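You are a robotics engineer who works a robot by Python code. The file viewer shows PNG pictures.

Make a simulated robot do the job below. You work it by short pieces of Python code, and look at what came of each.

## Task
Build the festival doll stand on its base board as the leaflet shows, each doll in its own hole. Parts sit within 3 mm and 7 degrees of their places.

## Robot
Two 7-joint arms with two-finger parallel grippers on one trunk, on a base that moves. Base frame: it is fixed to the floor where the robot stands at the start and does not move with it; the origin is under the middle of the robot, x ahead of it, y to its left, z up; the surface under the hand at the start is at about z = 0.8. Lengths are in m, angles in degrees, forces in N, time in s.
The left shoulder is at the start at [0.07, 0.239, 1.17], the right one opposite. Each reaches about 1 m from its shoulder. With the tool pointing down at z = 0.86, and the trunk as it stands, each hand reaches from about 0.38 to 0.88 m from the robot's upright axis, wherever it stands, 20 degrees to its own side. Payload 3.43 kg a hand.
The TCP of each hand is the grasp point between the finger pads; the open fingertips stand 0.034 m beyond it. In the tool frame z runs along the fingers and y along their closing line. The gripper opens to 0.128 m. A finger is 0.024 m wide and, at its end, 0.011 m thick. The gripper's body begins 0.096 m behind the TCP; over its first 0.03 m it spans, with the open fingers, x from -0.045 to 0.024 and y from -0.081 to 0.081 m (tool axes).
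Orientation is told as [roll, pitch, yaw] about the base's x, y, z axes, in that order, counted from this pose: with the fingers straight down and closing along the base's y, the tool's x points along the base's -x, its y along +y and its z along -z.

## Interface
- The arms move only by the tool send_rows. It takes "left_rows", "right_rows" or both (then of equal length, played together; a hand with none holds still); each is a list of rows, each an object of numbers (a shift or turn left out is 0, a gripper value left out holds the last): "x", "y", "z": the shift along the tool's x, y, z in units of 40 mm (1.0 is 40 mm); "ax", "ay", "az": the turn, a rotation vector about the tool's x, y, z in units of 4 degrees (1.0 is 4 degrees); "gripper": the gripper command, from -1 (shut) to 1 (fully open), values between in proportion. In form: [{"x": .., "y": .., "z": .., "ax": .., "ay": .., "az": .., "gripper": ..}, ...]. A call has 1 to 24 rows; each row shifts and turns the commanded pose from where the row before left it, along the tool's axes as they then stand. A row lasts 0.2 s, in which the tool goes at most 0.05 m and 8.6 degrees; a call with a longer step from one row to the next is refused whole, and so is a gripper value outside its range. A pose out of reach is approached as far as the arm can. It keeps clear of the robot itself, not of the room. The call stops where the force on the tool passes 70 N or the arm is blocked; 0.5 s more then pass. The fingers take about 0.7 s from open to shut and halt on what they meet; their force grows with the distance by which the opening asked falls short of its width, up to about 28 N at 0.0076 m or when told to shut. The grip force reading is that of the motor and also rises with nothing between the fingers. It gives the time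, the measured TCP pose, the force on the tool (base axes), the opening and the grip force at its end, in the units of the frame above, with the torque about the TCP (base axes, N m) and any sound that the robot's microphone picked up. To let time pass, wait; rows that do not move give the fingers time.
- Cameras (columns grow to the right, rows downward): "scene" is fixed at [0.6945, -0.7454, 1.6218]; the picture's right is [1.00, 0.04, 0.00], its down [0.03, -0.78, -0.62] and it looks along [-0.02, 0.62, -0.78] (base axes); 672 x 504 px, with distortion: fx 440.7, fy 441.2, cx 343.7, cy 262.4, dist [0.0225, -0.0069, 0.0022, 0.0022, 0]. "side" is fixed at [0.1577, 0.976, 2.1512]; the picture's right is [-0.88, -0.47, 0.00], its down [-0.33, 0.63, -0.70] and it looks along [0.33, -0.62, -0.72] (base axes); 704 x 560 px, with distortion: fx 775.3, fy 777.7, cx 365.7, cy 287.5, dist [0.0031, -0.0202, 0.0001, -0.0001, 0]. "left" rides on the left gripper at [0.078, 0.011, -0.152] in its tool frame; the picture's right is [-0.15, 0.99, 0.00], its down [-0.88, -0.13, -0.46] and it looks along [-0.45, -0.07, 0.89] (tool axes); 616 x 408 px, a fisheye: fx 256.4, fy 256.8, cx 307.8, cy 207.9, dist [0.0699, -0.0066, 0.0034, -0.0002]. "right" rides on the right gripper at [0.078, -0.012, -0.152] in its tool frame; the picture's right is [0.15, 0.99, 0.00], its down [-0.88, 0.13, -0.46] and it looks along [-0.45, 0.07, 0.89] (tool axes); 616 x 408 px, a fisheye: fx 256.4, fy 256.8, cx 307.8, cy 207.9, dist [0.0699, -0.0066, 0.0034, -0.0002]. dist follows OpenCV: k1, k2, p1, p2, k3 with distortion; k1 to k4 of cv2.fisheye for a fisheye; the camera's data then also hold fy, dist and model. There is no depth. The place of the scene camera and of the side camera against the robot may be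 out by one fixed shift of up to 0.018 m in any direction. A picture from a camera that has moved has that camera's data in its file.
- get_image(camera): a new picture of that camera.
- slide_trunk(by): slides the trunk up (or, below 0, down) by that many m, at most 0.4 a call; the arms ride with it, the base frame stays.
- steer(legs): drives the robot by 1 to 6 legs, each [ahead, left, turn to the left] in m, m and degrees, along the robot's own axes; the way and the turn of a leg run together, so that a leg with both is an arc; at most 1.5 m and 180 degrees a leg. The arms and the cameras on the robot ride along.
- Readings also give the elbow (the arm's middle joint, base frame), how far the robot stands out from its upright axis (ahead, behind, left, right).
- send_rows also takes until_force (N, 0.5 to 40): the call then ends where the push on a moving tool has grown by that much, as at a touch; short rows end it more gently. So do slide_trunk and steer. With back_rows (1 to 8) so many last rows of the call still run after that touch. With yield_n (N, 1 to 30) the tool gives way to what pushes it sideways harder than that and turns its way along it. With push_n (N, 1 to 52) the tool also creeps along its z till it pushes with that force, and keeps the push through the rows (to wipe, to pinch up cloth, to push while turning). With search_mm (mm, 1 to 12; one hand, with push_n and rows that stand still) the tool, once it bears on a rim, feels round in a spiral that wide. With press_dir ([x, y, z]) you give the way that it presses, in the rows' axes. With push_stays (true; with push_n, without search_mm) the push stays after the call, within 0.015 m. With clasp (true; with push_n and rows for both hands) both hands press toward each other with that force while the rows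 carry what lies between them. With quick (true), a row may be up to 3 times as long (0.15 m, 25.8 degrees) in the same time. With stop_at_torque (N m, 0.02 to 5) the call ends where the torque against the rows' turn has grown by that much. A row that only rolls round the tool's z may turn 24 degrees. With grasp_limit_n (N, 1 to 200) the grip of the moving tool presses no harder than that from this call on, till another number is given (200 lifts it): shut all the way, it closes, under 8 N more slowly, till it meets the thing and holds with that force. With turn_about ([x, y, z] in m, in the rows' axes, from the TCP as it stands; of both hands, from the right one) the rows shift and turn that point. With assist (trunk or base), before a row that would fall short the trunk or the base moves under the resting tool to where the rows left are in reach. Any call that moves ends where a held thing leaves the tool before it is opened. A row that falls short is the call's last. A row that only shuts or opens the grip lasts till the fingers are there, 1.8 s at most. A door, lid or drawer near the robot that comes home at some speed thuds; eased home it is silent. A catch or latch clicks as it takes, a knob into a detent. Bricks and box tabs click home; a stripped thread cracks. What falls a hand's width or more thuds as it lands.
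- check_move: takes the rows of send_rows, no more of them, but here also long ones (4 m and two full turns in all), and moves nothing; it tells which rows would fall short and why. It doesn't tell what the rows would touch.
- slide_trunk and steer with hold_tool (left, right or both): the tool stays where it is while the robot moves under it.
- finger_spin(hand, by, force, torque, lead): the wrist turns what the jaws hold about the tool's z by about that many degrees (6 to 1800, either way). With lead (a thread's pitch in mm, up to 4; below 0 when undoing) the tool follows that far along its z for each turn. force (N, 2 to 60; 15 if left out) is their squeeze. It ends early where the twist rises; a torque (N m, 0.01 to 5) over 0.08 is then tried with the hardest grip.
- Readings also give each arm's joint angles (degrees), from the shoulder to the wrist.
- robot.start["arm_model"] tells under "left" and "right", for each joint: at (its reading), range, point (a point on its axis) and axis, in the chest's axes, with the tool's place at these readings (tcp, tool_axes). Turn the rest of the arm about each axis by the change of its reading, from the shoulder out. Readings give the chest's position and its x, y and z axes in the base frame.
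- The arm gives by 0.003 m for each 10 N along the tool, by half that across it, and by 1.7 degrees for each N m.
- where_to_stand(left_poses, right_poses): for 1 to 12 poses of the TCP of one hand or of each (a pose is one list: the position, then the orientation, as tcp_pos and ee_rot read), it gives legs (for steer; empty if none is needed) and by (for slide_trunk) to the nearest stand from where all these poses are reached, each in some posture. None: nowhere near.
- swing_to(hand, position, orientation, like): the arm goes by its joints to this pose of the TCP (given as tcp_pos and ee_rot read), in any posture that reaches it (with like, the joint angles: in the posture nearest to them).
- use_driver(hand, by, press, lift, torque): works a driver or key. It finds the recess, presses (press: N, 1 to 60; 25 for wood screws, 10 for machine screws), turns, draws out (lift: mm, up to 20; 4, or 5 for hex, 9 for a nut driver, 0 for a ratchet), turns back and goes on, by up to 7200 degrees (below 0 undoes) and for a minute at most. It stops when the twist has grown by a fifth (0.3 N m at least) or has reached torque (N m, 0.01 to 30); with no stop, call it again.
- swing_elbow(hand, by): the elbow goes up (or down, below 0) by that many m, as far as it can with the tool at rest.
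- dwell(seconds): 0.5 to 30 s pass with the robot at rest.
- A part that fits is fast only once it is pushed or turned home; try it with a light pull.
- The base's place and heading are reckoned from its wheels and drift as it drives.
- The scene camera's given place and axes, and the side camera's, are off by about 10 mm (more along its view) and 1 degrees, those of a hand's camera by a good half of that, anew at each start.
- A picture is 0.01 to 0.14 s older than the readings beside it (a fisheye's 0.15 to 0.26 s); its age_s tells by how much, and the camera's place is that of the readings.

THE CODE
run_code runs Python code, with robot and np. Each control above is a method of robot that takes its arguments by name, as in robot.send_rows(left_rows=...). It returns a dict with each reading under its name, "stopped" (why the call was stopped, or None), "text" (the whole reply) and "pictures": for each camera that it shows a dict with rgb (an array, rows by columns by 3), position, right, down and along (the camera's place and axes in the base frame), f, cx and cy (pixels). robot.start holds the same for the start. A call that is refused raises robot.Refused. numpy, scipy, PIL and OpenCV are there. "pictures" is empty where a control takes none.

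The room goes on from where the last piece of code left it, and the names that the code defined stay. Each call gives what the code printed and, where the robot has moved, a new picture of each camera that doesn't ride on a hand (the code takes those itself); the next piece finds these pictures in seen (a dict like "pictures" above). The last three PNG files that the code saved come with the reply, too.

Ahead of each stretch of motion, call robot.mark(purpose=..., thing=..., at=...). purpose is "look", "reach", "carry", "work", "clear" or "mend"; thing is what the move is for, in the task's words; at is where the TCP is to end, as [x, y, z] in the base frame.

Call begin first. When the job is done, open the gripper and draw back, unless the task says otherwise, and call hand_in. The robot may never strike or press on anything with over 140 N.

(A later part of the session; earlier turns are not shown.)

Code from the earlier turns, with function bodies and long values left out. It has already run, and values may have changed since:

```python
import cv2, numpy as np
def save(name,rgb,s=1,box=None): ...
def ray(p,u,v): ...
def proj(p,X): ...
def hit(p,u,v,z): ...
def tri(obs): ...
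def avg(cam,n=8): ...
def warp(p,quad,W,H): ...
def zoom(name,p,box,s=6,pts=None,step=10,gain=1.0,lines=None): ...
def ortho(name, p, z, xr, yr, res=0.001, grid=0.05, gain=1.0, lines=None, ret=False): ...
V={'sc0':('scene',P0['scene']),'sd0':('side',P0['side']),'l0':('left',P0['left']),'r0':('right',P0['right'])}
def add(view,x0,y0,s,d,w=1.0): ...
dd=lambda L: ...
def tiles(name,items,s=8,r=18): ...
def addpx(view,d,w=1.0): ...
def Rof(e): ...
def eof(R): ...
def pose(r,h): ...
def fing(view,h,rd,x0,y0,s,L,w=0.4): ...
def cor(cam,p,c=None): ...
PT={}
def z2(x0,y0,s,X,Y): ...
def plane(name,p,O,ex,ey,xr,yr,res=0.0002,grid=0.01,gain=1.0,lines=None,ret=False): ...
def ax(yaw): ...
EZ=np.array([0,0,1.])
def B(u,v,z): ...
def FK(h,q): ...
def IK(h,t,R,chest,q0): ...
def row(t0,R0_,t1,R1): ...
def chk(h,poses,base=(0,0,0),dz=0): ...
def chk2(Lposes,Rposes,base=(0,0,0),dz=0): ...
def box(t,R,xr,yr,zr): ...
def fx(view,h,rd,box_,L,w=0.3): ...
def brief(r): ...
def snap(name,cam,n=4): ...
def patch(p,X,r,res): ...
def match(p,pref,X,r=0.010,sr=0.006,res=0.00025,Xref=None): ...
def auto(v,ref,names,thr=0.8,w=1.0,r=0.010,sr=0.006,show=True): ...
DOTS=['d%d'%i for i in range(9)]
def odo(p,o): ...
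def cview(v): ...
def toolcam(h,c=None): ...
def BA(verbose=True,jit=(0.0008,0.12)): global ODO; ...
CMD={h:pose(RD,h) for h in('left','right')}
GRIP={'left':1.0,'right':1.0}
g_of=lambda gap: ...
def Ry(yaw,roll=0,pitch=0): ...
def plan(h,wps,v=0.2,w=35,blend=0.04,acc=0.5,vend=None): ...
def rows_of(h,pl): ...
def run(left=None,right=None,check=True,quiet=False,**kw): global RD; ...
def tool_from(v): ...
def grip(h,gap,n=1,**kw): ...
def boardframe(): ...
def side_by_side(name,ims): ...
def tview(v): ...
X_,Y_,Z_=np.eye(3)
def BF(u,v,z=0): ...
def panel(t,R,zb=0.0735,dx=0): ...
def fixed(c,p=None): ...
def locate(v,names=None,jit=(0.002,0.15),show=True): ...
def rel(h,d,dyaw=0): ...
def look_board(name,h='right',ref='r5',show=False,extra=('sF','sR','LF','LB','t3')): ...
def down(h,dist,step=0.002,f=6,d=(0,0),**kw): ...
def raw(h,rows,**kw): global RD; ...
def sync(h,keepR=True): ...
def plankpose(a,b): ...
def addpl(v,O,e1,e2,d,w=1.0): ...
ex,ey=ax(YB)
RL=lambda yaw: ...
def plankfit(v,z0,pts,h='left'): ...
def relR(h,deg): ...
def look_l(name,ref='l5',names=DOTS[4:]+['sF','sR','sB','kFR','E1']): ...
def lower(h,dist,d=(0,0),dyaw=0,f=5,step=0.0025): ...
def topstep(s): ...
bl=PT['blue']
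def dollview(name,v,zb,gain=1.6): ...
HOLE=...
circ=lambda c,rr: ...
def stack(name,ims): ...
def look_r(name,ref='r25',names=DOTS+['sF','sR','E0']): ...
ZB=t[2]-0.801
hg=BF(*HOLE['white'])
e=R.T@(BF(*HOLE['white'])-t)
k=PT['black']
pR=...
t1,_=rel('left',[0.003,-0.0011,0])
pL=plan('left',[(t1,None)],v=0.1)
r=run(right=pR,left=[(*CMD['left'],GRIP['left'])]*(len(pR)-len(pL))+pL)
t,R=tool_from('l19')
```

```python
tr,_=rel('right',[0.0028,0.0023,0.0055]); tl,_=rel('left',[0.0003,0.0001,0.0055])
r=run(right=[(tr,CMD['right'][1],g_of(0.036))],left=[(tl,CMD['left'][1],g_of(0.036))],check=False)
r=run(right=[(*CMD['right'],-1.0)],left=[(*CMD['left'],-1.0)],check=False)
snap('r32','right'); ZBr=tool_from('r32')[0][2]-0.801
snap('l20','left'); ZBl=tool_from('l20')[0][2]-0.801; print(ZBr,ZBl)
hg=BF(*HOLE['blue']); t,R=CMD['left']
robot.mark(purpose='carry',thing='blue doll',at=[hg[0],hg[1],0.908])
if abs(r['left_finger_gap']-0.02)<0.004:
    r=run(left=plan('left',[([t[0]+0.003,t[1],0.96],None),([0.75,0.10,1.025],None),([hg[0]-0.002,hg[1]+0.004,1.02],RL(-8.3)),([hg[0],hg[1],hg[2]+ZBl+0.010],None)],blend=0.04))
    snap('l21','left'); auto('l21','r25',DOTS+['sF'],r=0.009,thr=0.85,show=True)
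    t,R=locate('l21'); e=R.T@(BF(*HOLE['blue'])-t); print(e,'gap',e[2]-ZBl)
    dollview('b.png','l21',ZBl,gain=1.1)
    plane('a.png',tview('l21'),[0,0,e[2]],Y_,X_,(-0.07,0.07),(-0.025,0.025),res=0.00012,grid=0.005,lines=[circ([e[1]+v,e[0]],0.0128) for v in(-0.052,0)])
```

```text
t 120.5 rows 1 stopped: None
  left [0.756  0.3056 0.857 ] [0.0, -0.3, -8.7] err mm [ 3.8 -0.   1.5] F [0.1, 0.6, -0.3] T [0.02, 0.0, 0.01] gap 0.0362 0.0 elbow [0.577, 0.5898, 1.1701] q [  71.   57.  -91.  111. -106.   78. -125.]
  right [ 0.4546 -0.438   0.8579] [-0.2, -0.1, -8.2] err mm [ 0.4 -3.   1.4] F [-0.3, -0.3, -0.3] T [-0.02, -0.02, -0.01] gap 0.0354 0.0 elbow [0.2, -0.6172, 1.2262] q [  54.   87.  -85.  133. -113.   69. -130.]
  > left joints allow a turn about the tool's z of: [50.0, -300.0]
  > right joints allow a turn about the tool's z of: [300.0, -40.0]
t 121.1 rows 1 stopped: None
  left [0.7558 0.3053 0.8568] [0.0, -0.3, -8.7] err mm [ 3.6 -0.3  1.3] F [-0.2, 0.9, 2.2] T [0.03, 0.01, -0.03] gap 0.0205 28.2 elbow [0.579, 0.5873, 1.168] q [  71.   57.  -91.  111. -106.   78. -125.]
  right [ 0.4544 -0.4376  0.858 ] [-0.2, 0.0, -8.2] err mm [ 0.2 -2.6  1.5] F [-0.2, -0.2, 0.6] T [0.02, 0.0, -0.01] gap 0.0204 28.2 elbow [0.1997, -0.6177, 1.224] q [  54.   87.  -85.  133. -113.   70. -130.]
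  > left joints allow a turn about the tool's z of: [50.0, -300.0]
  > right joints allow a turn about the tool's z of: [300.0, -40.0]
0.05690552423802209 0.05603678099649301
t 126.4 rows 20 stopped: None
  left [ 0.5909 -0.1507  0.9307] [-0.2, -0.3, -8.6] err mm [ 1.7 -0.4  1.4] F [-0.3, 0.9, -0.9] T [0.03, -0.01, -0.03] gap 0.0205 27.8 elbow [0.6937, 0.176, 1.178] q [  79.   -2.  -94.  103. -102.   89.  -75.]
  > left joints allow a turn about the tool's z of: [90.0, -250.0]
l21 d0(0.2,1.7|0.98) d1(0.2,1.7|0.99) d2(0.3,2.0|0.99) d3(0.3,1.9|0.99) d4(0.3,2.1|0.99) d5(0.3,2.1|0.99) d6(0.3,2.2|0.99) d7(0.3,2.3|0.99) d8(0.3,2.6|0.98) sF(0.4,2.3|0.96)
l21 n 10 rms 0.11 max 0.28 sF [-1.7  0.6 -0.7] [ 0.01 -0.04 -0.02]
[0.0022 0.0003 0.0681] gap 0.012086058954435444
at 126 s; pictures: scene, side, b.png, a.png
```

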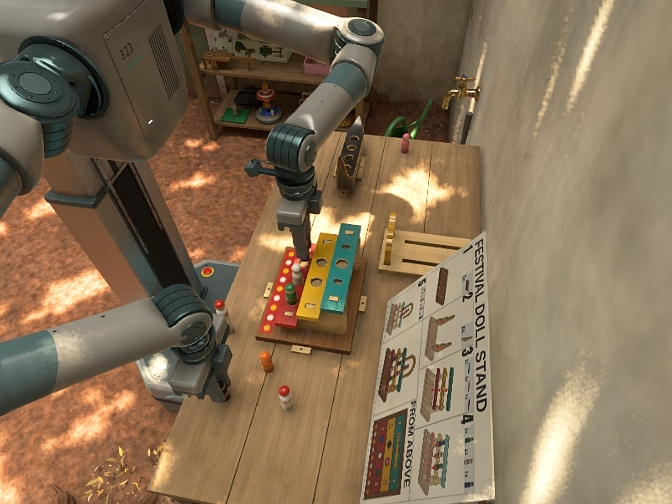

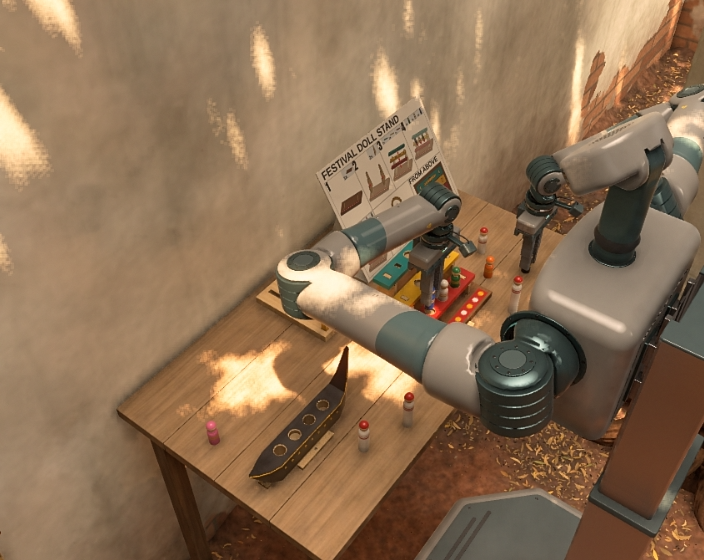

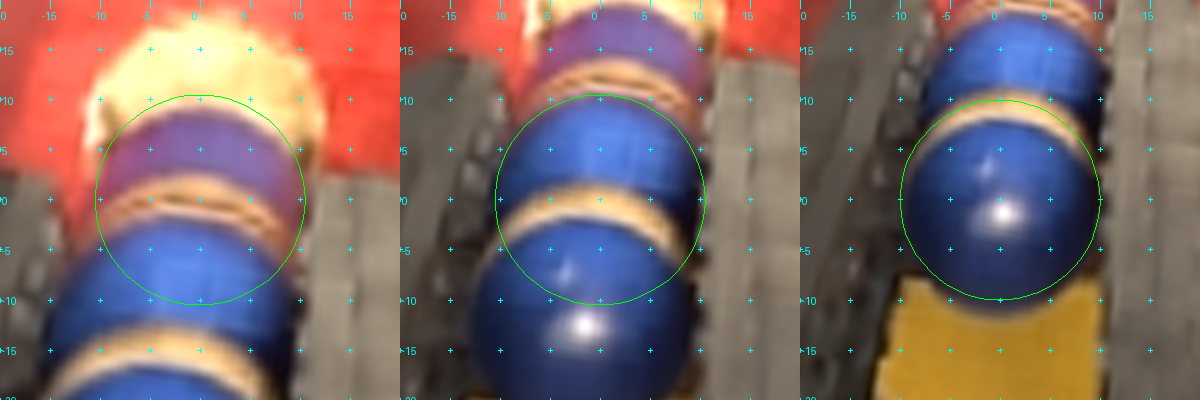

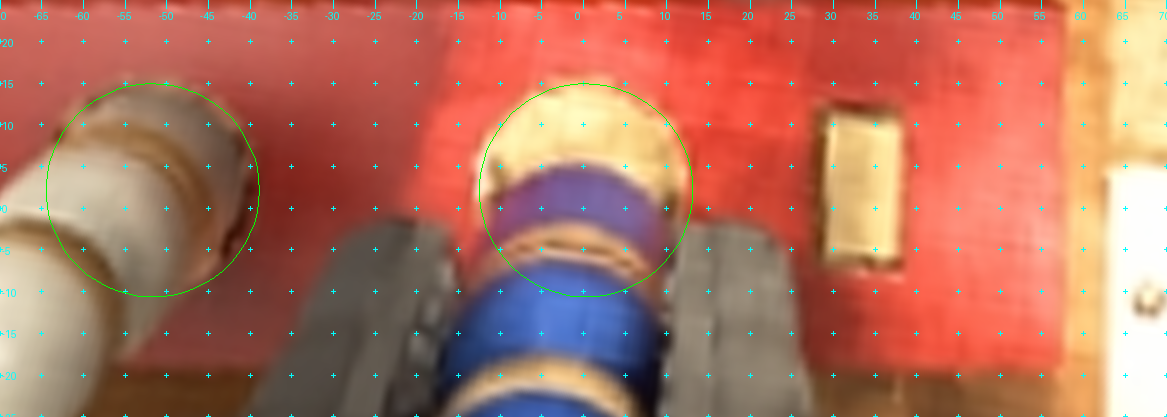

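```python
r=lower('left',0.030,d=(0.0036,0.0001),f=4,step=0.003)
t,R=look_l('l22','l21',DOTS+['sF']); e=R.T@(BF(*HOLE['blue'])-t); print(e,'depth',ZBl-e[2])
dollview('a.png','l22',ZBl,gain=1.1)
```

```text
t 128.9 rows 10 stopped: stopped in row 10 (left hand): the force on the tool changed by as much as was asked; the commanded pose now lies on the row's line, as far along as the tool got
  left [ 0.5871 -0.1494  0.9091] [-0.1, -0.3, -8.6] err mm [0. 0. 0.] F [0.5, 0.0, 0.9] T [-0.01, 0.01, -0.01] gap 0.0205 27.8 elbow [0.6891, 0.172, 1.1666] q [  78.   -2.  -96.  102. -104.   88.  -75.]
  > left joints allow a turn about the tool's z of: [100.0, -260.0]
  > stopped in row 10 (left hand): the force on the tool changed by as much as was asked; the commanded pose now lies on the row's line, as far along as the tool got
l22 n 10 rms 0.06 max 0.11 d6 [0.2 0.3 0.1] [-0.    0.02 -0.03]
[-0.0016 -0.0005  0.0457] depth 0.010319939259534991
at 129 s; pictures: scene, side, a.png
```

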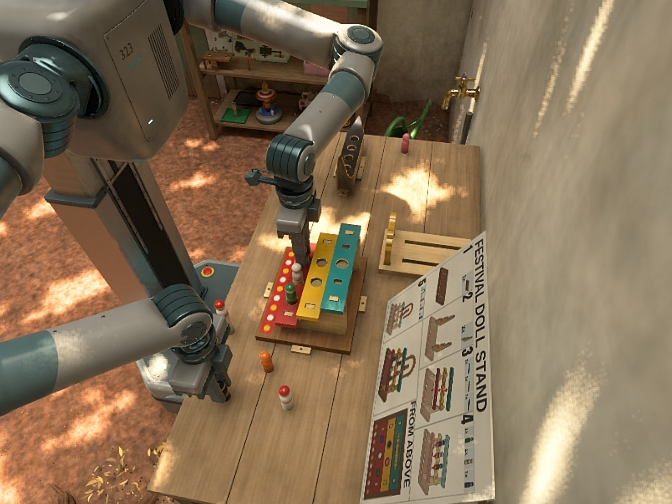

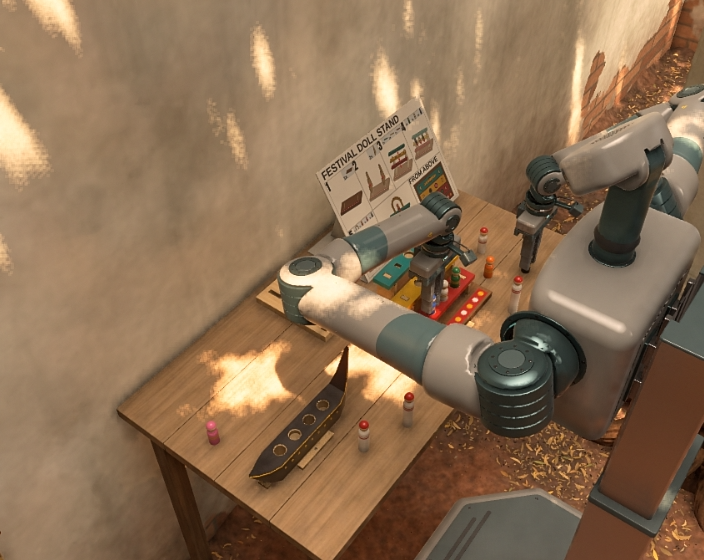

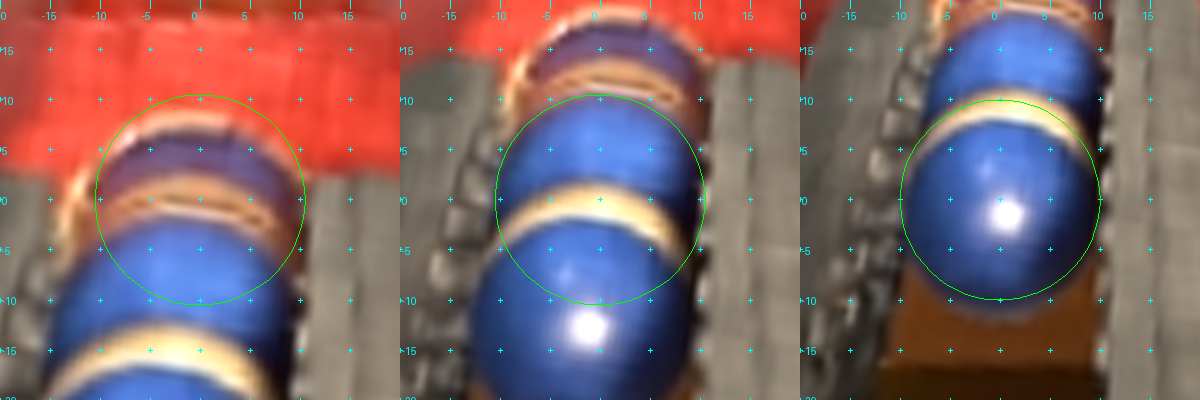

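```python
robot.mark(purpose='clear',thing='blue doll',at=[0.588,-0.15,1.0])
r=grip('left',0.031); sync('left')
pk_=PT['pink']; t,R=CMD['left']; print(pk_)
pL=plan('left',[([t[0],t[1],1.015],None),([0.76,0.08,1.02],RL(-8.3),0.044),([pk_[0]-0.002,pk_[1]-0.002,0.98],None),([pk_[0]-0.002,pk_[1]-0.001,0.862],None)],blend=0.04)
hg=BF(*HOLE['black']); t,R=CMD['right']
pR=plan('right',[([t[0]+0.003,t[1],0.96],None),([0.54,-0.34,1.015],None),([hg[0]-0.002,hg[1],1.025],Ry(-8.5)),([hg[0],hg[1]+0.0015,hg[2]+ZBr+0.010],None)],blend=0.03)
robot.mark(purpose='carry',thing='black doll',at=[hg[0],hg[1],0.949])
print(len(pL),len(pR))
r=run(left=pL,right=[(*CMD['right'],GRIP['right'])]*max(5,len(pL)-len(pR))+pR)
t,R=look_r('r33','r29',DOTS+['sF','sR']); e=R.T@(BF(*HOLE['black'])-t); print(e,'gap',e[2]-ZBr)
dollview('b.png','r33',ZBr,gain=1.3)
plane('a.png',tview('r33'),[0,0,e[2]],Y_,X_,(-0.07,0.07),(-0.025,0.025),res=0.00012,grid=0.005,lines=[circ([e[1]+v,e[0]],0.0128) for v in(-0.052,0)])
snap('l23','left'); t,R=tool_from('l23'); print(t)
dollview('c.png','l23',t[2]-0.801,gain=1.2)
```

```text
t 129.5 rows 1 stopped: None
  left [ 0.5875 -0.1495  0.9081] [-0.1, -0.1, -8.6] err mm [ 0.4 -0.1 -1. ] F [0.8, -0.1, 0.0] T [0.01, -0.01, 0.0] gap 0.0304 0.0 elbow [0.6891, 0.172, 1.1666] q [  78.   -2.  -96.  102. -103.   88.  -75.]
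  > left joints allow a turn about the tool's z of: [100.0, -260.0]
[0.8438 0.3297 0.8577]
22 15
t 135.1 rows 22 stopped: None
  left [0.8432 0.3276 0.8616] [-0.3, -0.5, -8.2] err mm [ 1.4 -1.1 -0.4] F [0.1, -0.3, 0.6] T [0.01, 0.0, -0.03] gap 0.0444 0.0 elbow [0.6023, 0.5629, 1.1703] q [  73.   53.  -88.   94. -101.   79. -138.]
  right [ 0.6328 -0.1815  0.9713] [-0.2, 0.0, -8.2] err mm [0.2 0.1 1.2] F [0.1, 0.5, -0.6] T [0.02, 0.0, -0.01] gap 0.0204 27.8 elbow [0.5103, -0.4948, 1.1709] q [ 76.  41. -79. 126. -98.  97. -97.]
  > left joints allow a turn about the tool's z of: [30.0, -310.0]
  > right joints allow a turn about the tool's z of: [270.0, -70.0]
r33 n 10 rms 0.08 max 0.14 sF [ 1.  -0.7  0.7] [ 0.02  0.04 -0.  ]
[ 0.0011 -0.0016  0.0676] gap 0.010659753015715659
[0.8426 0.3298 0.863 ]
at 135 s; pictures: scene, side, b.png, a.png, c.png
```

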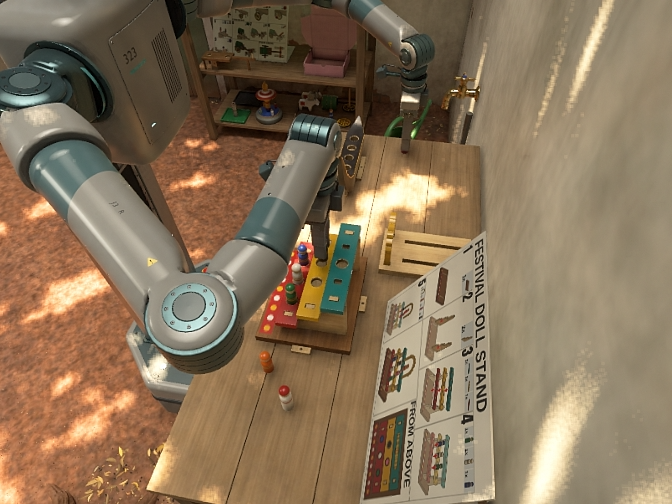

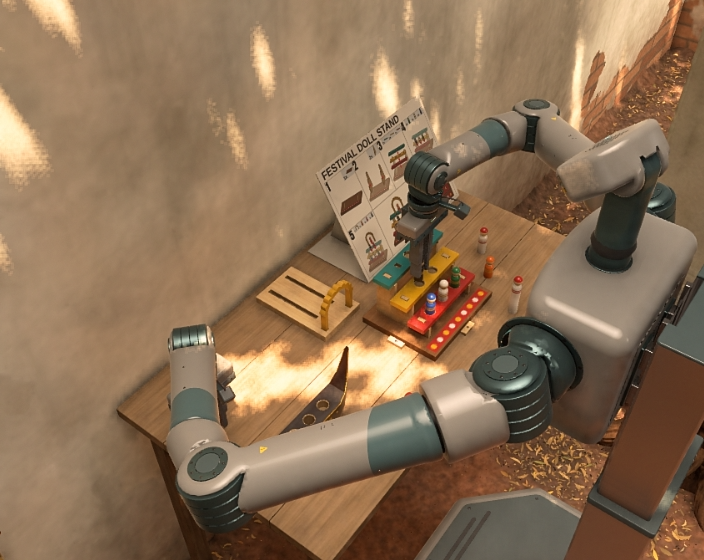

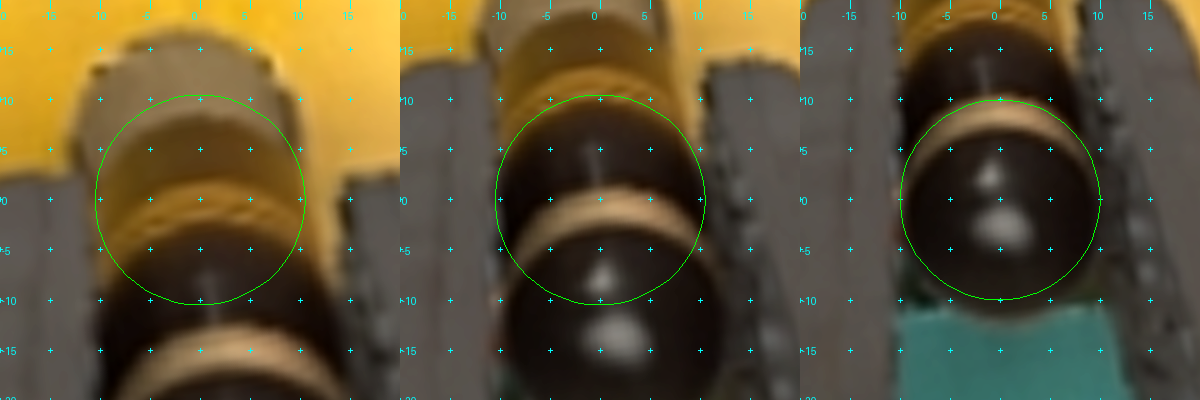

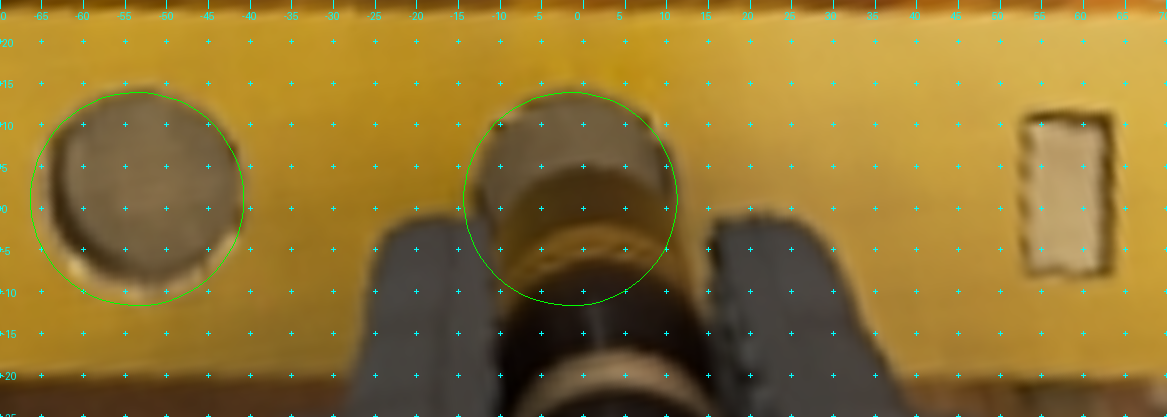

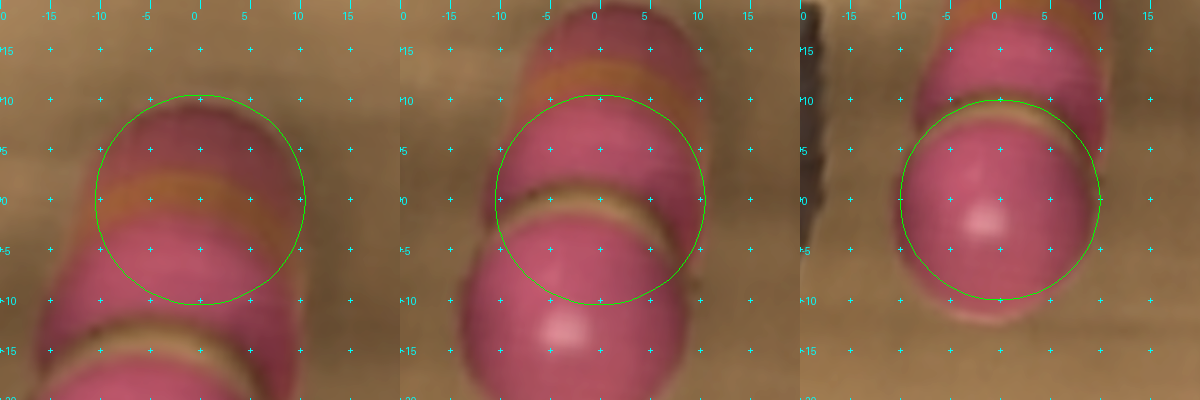

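```python
for k in('black','pink'): HOLE[k]=(0.0944,HOLE[k][1]+0.0003,0.0827)
r=lower('right',0.029,d=(0.0034,-0.0013),f=4,step=0.003)
t,R=look_r('r34','r33',DOTS+['sF','sR']); e=R.T@(BF(*HOLE['black'])-t); print(e,'depth',ZBr-e[2])
dollview('a.png','r34',ZBr,gain=1.3)
```

```text
t 137.5 rows 10 stopped: stopped in row 10 (right hand): the force on the tool changed by as much as was asked; the commanded pose now lies on the row's line, as far along as the tool got
  right [ 0.6294 -0.1827  0.949 ] [-0.3, 0.2, -8.3] err mm [0. 0. 0.] F [-0.2, 0.8, 1.3] T [0.02, -0.04, 0.02] gap 0.0204 27.7 elbow [0.5045, -0.4963, 1.1591] q [  74.   42.  -80.  126. -101.   96.  -97.]
  > right joints allow a turn about the tool's z of: [270.0, -70.0]
  > stopped in row 10 (right hand): the force on the tool changed by as much as was asked; the commanded pose now lies on the row's line, as far along as the tool got
r34 n 10 rms 0.05 max 0.09 d4 [ 1.6 -1.   1.4] [ 0.01  0.05 -0.02]
[-0.002   0.0006  0.0456] depth 0.011295848408379508
at 138 s; pictures: scene, side, a.png
```

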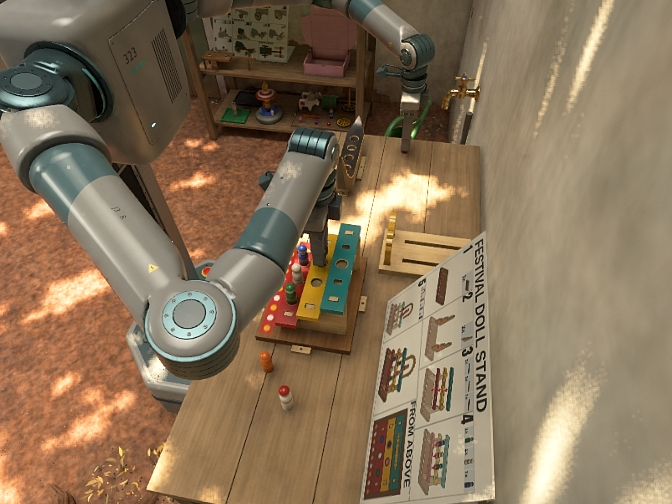

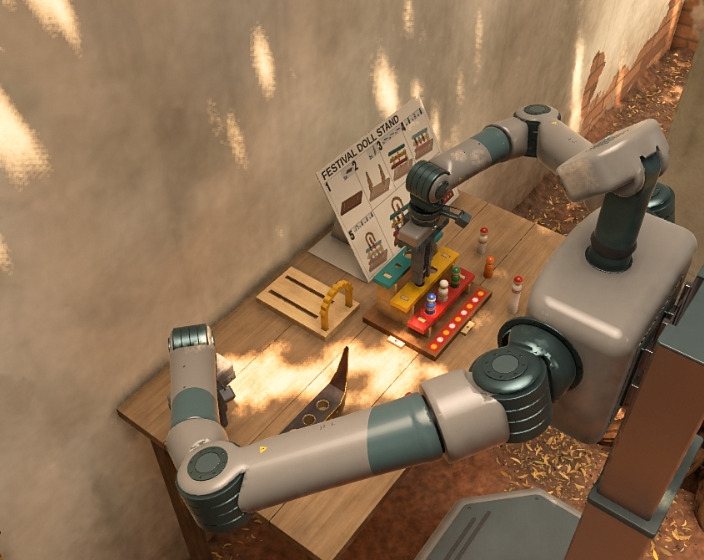

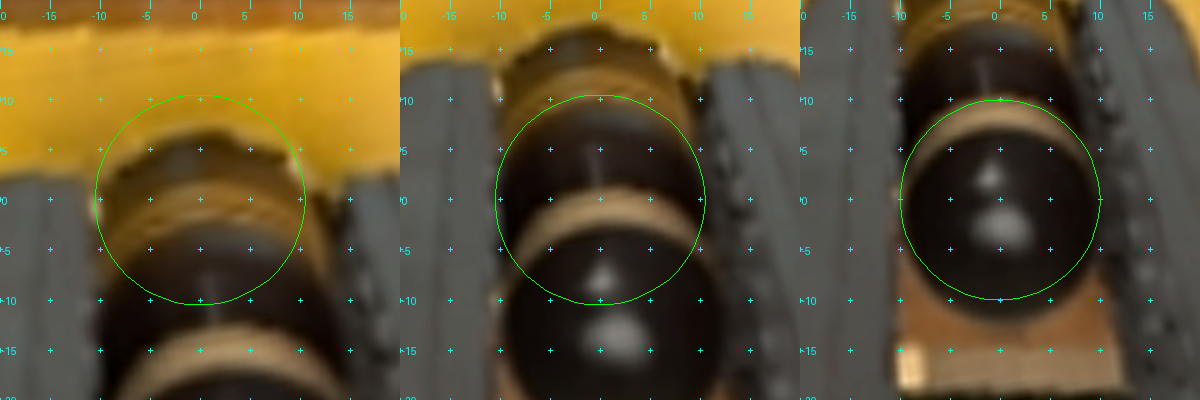

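```python
robot.mark(purpose='reach',thing='pink doll',at=[0.844,0.329,0.856])
tl,_=rel('left',[-0.001,-0.0006,0.0055])
r=run(left=[(tl,CMD['left'][1],g_of(0.036))],right=[(*CMD['right'],g_of(0.032))],check=False); sync('right')
r=grip('left',None)
snap('l24','left'); ZBl=tool_from('l24')[0][2]-0.801; print(ZBl)
o=PT['orange']; t,R=CMD['right']; print(o)
pR=plan('right',[([t[0],t[1],1.02],None),([o[0]+0.008,o[1]+0.012,1.0],Ry(-8.5),0.044),([o[0],o[1]+0.001,0.94],None),([o[0],o[1]+0.001,0.862],None)],blend=0.025)
hg=BF(*HOLE['pink']); t,R=CMD['left']
pL=plan('left',[([t[0],t[1],0.95],None),([0.77,0.09,1.04],None),([hg[0]-0.002,hg[1]+0.004,1.045],RL(-8.3)),([hg[0]-0.0015,hg[1],hg[2]+ZBl+0.009],None)],blend=0.035)
robot.mark(purpose='carry',thing='pink doll',at=[hg[0],hg[1],0.949])
print(len(pL),len(pR))
if abs(r['left_finger_gap']-0.02)<0.004:
    r=run(left=pL,right=pR)
    if r:
        t,R=look_l('l25','l21',DOTS+['sF']); e=R.T@(BF(*HOLE['pink'])-t); print(e,'gap',e[2]-ZBl)
        dollview('b.png','l25',ZBl,gain=1.1)
        plane('a.png',tview('l25'),[0,0,e[2]],Y_,X_,(-0.07,0.07),(-0.025,0.025),res=0.00012,grid=0.005,lines=[circ([e[1]+v,e[0]],0.0128) for v in(0.052,0)])
        snap('r35','right'); t,R=tool_from('r35'); print(t)
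        dollview('c.png','r35',t[2]-0.801,gain=1.2)
```

```text
t 138.3 rows 1 stopped: None
  left [0.845  0.3278 0.8577] [-0.2, -0.3, -8.2] err mm [ 2.2 -0.2  1.2] F [0.7, 0.5, 0.6] T [0.01, 0.0, 0.0] gap 0.0355 0.2 elbow [0.6032, 0.5584, 1.1644] q [  73.   53.  -88.   93. -102.   78. -138.]
  right [ 0.6276 -0.1827  0.9493] [-0.3, 0.1, -8.3] err mm [-1.8  0.   0.3] F [0.1, -0.8, 0.1] T [0.01, 0.0, -0.01] gap 0.0325 0.1 elbow [0.5045, -0.4963, 1.1591] q [  74.   42.  -80.  126. -101.   96.  -97.]
  > left joints allow a turn about the tool's z of: [30.0, -310.0]
  > right joints allow a turn about the tool's z of: [270.0, -70.0]
t 138.9 rows 1 stopped: None
  left [0.845  0.328  0.8575] [-0.3, -0.3, -8.2] err mm [2.2 0.  1. ] F [-0.6, -0.4, -0.5] T [0.02, -0.01, -0.04] gap 0.0206 28.0 elbow [0.6032, 0.5584, 1.1644] q [  73.   53.  -88.   93. -102.   78. -138.]
  > left joints allow a turn about the tool's z of: [30.0, -310.0]
0.05570180745943676
[ 0.5324 -0.3782  0.8575]
22 13
t 144.7 rows 22 stopped: None
  left [ 0.6238 -0.2333  0.9681] [-0.2, -0.3, -8.2] err mm [1.  0.8 0.2] F [-0.1, -0.5, -0.2] T [0.01, -0.03, 0.04] gap 0.0206 28.2 elbow [0.673, 0.1029, 1.2106] q [ 85. -12. -90.  85. -96.  90. -83.]
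  right [ 0.5339 -0.3789  0.8618] [-0.1, 0.1, -8.2] err mm [ 1.5 -1.7 -0.2] F [-0.5, 0.3, -1.0] T [0.0, 0.02, -0.02] gap 0.0437 0.0 elbow [0.2946, -0.607, 1.1726] q [  61.   73.  -84.  130. -111.   79. -122.]
  > left joints allow a turn about the tool's z of: [80.0, -260.0]
  > right joints allow a turn about the tool's z of: [300.0, -50.0]
l25 n 10 rms 0.09 max 0.19 sF [-1.8 -0.4  1.1] [ 0.01 -0.07 -0.03]
[0.0005 0.0002 0.0663] gap 0.01059416877993545
[ 0.5344 -0.3788  0.8622]
at 145 s; pictures: scene, side, b.png, a.png, c.png
```

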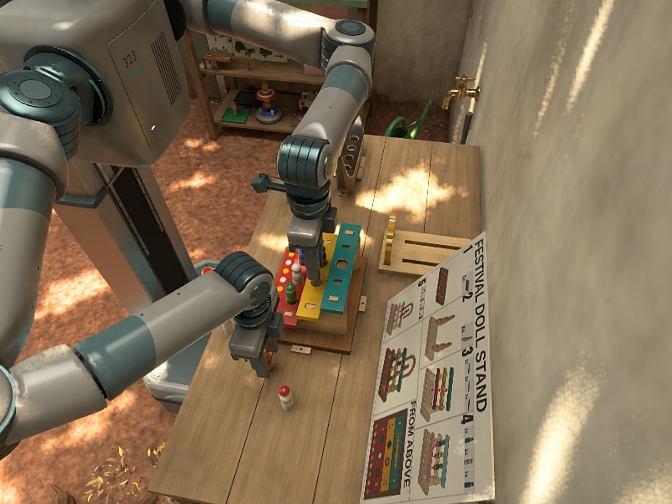

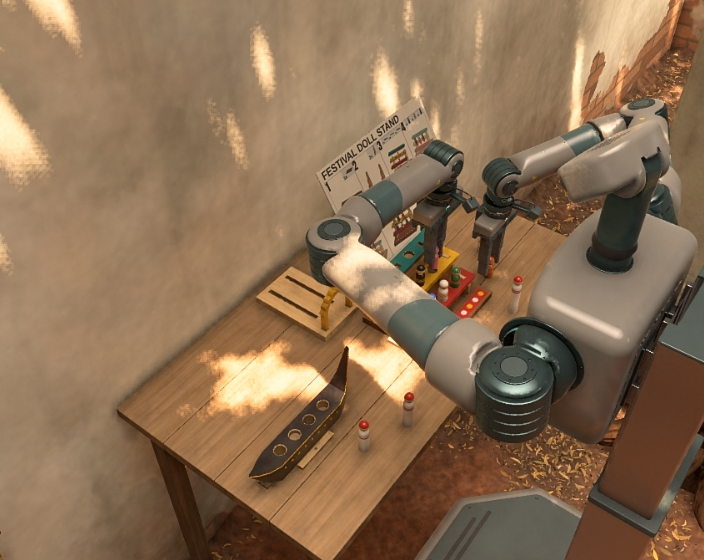

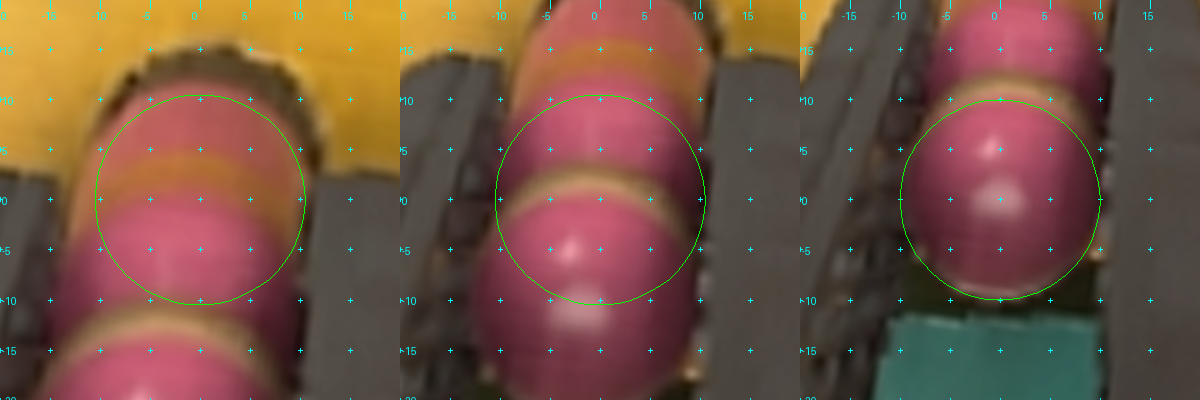

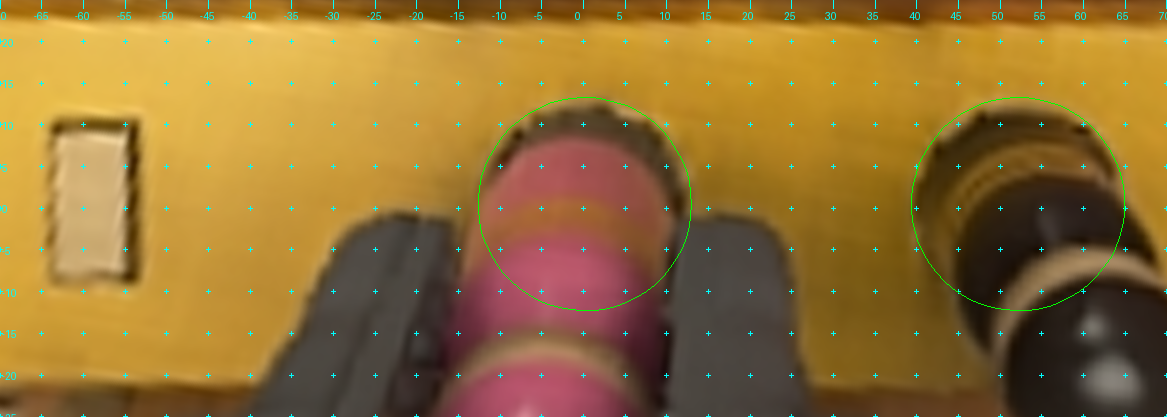

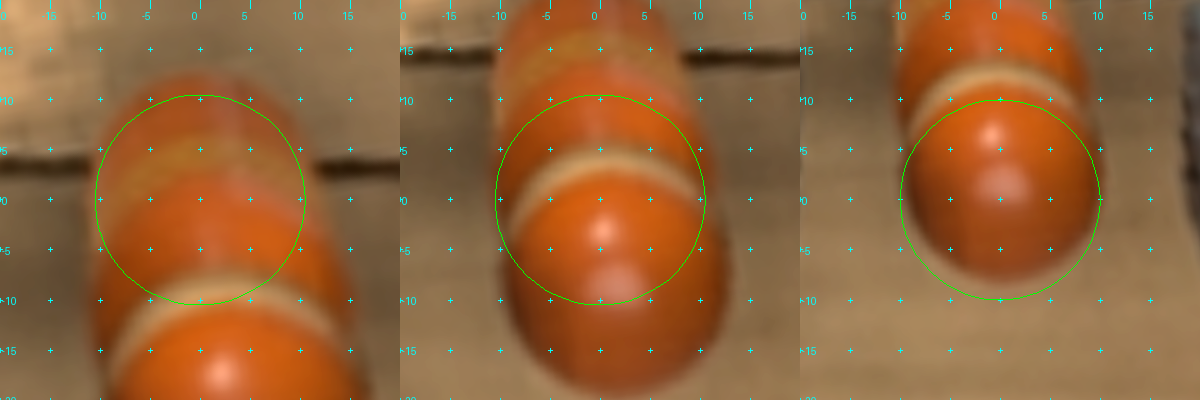

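```python
r=lower('left',0.029,d=(-0.0008,0.0002),f=4,step=0.003)
t,R=look_l('l26','l25',DOTS+['sF']); e=R.T@(BF(*HOLE['pink'])-t); print(e,'depth',ZBl-e[2])
dollview('a.png','l26',ZBl,gain=1.1)
# arch: legs from the earlier right-hand views
p=cview('r12'); kz=PT['kFR'][2]
A0_=hit(p,*z2(150,0,4,338,200),kz); A1_=hit(p,*z2(150,0,4,749,251),kz); print(A0_,A1_,np.linalg.norm(A1_-A0_),np.degrees(np.arctan2(*(A1_-A0_)[[1,0]])))
ca=(A0_+A1_)/2-ex*0.0072; print(ca)
i1=plane(None,cview('r1'),[*(ca-ex*0.0065)[:2],0.8],-ey,EZ,(-0.07,0.07),(0.01,0.15),res=0.00025,grid=0.01)
i2=plane(None,cview('l13'),[*(ca-ex*0.0065)[:2],0.8],-ey,EZ,(-0.07,0.07),(0.01,0.15),res=0.00025,grid=0.01)
i3=plane(None,cview('r17'),[*(ca-ex*0.0065)[:2],0.8],-ey,EZ,(-0.07,0.07),(0.01,0.15),res=0.00025,grid=0.01)
i4=plane(None,fixed('side',seen['side']),[*(ca-ex*0.0065)[:2],0.8],-ey,EZ,(-0.07,0.07),(0.01,0.15),res=0.00025,grid=0.01)
side_by_side('b.png',[i1,i3,i4])
```

```text
t 147.2 rows 10 stopped: stopped in row 10 (left hand): the force on the tool changed by as much as was asked; the commanded pose now lies on the row's line, as far along as the tool got
  left [ 0.625  -0.2347  0.9478] [-0.1, -0.3, -8.2] err mm [0. 0. 0.] F [1.1, -0.3, 0.8] T [0.0, -0.04, 0.02] gap 0.0206 28.3 elbow [0.6732, 0.1046, 1.1957] q [ 83. -12. -92.  84. -97.  89. -84.]
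  > left joints allow a turn about the tool's z of: [80.0, -260.0]
  > stopped in row 10 (left hand): the force on the tool changed by as much as was asked; the commanded pose now lies on the row's line, as far along as the tool got
l26 n 10 rms 0.05 max 0.08 d4 [-1.   0.9  1.2] [-0.03 -0.05  0.03]
[0.001  0.0004 0.0458] depth 0.009901671043831745
[ 0.7844 -0.1164  0.8199] [ 0.7978 -0.0261  0.8199] 0.09126932884808207 81.50357911022267
[ 0.784  -0.0702  0.8199]
at 147 s; pictures: scene, side, a.png, b.png
```

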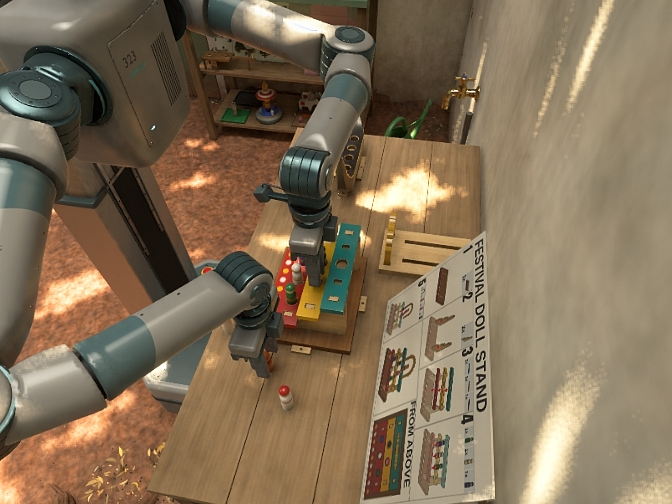

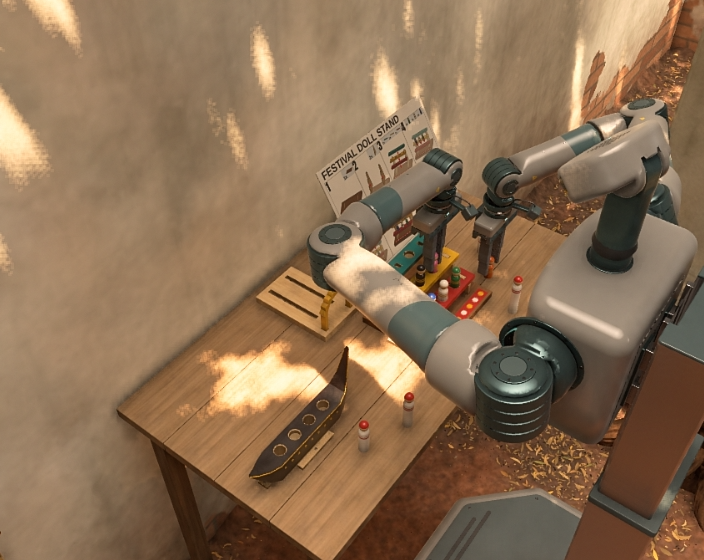

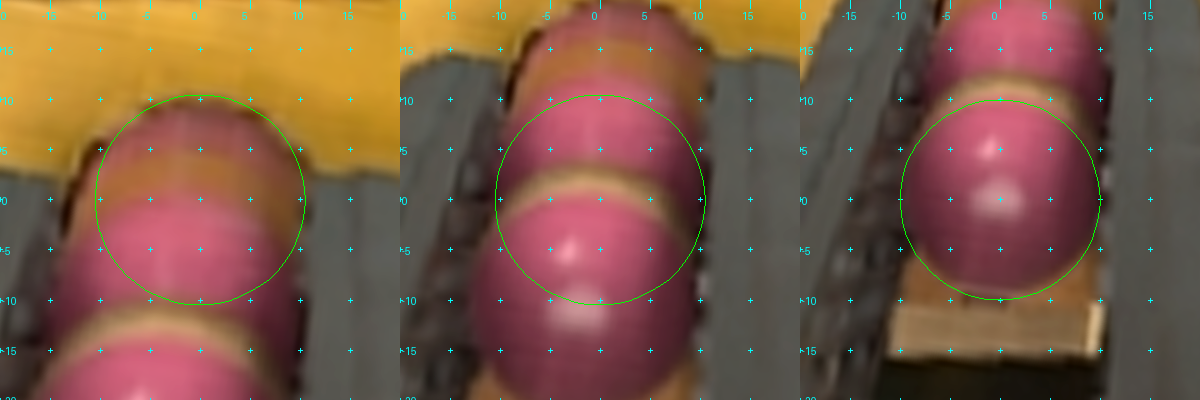

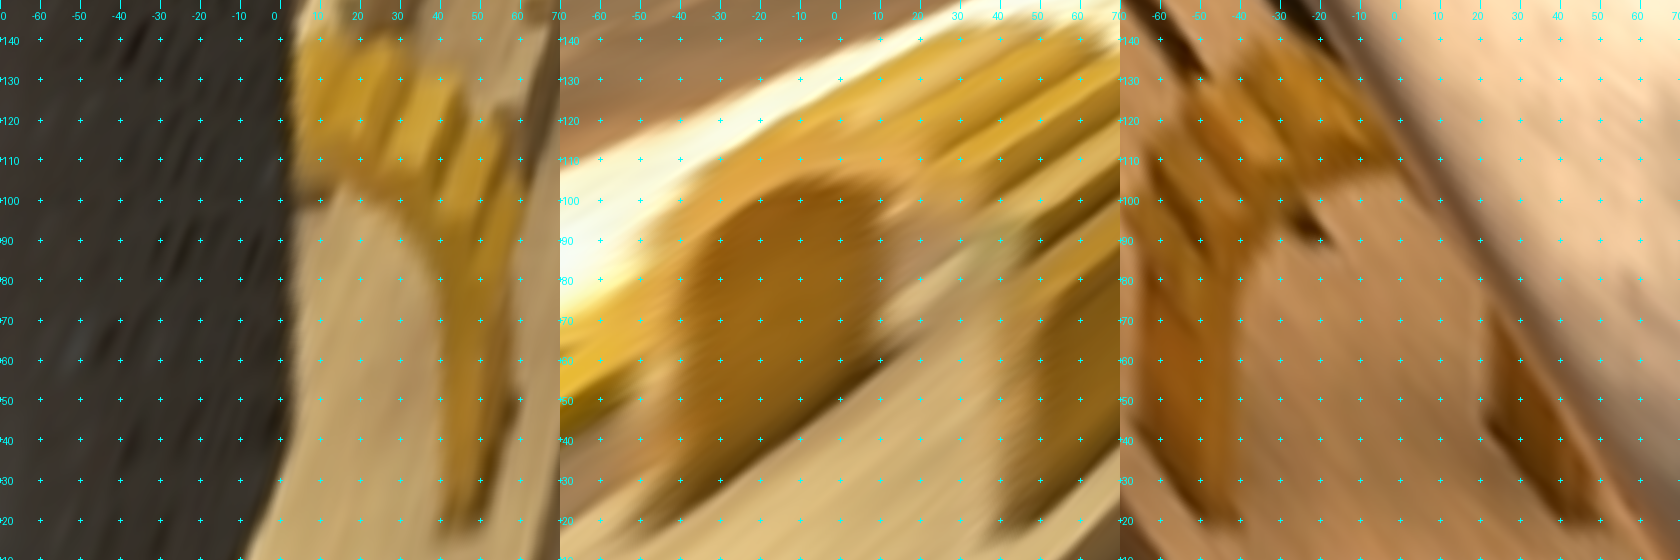

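```python
robot.mark(purpose='reach',thing='orange doll',at=[0.532,-0.378,0.856])
tr,_=rel('right',[0.0019,0.0003,0.0055])
r=run(right=[(tr,CMD['right'][1],g_of(0.036))],left=[(*CMD['left'],g_of(0.031))],check=False); sync('left')
r=grip('right',None)
snap('r36','right'); ZBr=tool_from('r36')[0][2]-0.801; print(ZBr)
t,R=CMD['left']
pL=plan('left',[([t[0],t[1],1.03],None),([0.63,0.0,1.06],None,0.08),([0.64,0.2,1.07],None,0.128)],blend=0.03)
HOLE['orange']=(0.1428,-0.0003,0.1227)
hg=BF(*HOLE['orange']); t,R=CMD['right']
pR=plan('right',[([t[0],t[1]-0.002,0.97],None),([0.60,-0.35,1.05],None),([hg[0],hg[1],1.055],Ry(-8.6)),([hg[0],hg[1],hg[2]+ZBr+0.008],None)],blend=0.03)
robot.mark(purpose='carry',thing='orange doll',at=[hg[0],hg[1],0.989])
print(len(pL),len(pR))
if abs(r['right_finger_gap']-0.02)<0.004:
    r=run(left=pL,right=[(*CMD['right'],GRIP['right'])]*5+pR)
    if r:
        t,R=look_r('r37','r33',DOTS+['sF','sR']); e=R.T@(BF(*HOLE['orange'])-t); print(e,'gap',e[2]-ZBr)
        dollview('b.png','r37',ZBr,gain=1.2)
        plane('a.png',tview('r37'),[0,0,e[2]],Y_,X_,(-0.1,0.1),(-0.025,0.025),res=0.00015,grid=0.005,lines=[circ([e[1],e[0]],0.0128)]+[np.array([[-5.5,-7.5],[5.5,-7.5],[5.5,7.5],[-5.5,7.5],[-5.5,-7.5]])/1000+[e[1]+v,e[0]] for v in(-0.045,0.045)])
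        zoom('c.png',V['r37'][1],(150,0,500,310),3,step=20)
```

```text
t 148.0 rows 1 stopped: None
  left [ 0.6255 -0.234   0.9488] [-0.1, -0.3, -8.2] err mm [0.5 0.7 1. ] F [-0.4, 0.4, 0.0] T [0.0, -0.01, 0.0] gap 0.0304 0.1 elbow [0.6732, 0.1046, 1.1957] q [ 83. -12. -92.  84. -97.  89. -84.]
  right [ 0.5311 -0.3786  0.858 ] [-0.1, 0.1, -8.2] err mm [ 0.6 -2.   1.5] F [0.8, -0.6, -0.6] T [0.0, 0.01, 0.0] gap 0.036 0.0 elbow [0.2956, -0.607, 1.1732] q [  61.   73.  -84.  130. -111.   79. -122.]
  > left joints allow a turn about the tool's z of: [80.0, -260.0]
  > right joints allow a turn about the tool's z of: [300.0, -50.0]
t 148.6 rows 1 stopped: None
  right [ 0.5331 -0.379   0.8567] [0.0, 0.2, -8.2] err mm [ 2.6 -2.4  0.2] F [-0.2, -0.1, -1.2] T [-0.02, 0.01, 0.01] gap 0.0207 28.1 elbow [0.2956, -0.607, 1.1732] q [  61.   73.  -84.  130. -111.   79. -122.]
  > right joints allow a turn about the tool's z of: [300.0, -50.0]
0.05610443339810445
16 13
t 153.6 rows 18 stopped: None
  left [0.6381 0.2    1.0681] [0.2, -0.6, -8.4] err mm [-1.9  0.  -1.9] F [-0.6, 1.4, 0.0] T [0.0, -0.01, -0.01] gap 0.1266 0.1 elbow [0.634, 0.5348, 1.2508] q [ 90.  48. -78. 136. -82.  98. -93.]
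  right [ 0.6772 -0.2165  1.0078] [-0.1, 0.2, -8.2] err mm [ 1.2 -0.3  0.5] F [0.4, -0.8, -0.2] T [-0.01, 0.0, 0.0] gap 0.0207 28.2 elbow [0.5028, -0.5051, 1.2027] q [  82.   43.  -79.  118.  -93.   98. -106.]
  > left joints allow a turn about the tool's z of: [80.0, -260.0]
  > right joints allow a turn about the tool's z of: [280.0, -60.0]
r37 n 10 rms 0.07 max 0.13 sF [ 0.2 -0.2  1. ] [-0.03 -0.03  0.04]
[ 0.0017 -0.0006  0.0644] gap 0.008303905790979366
at 154 s; pictures: scene, side, b.png, a.png, c.png
```

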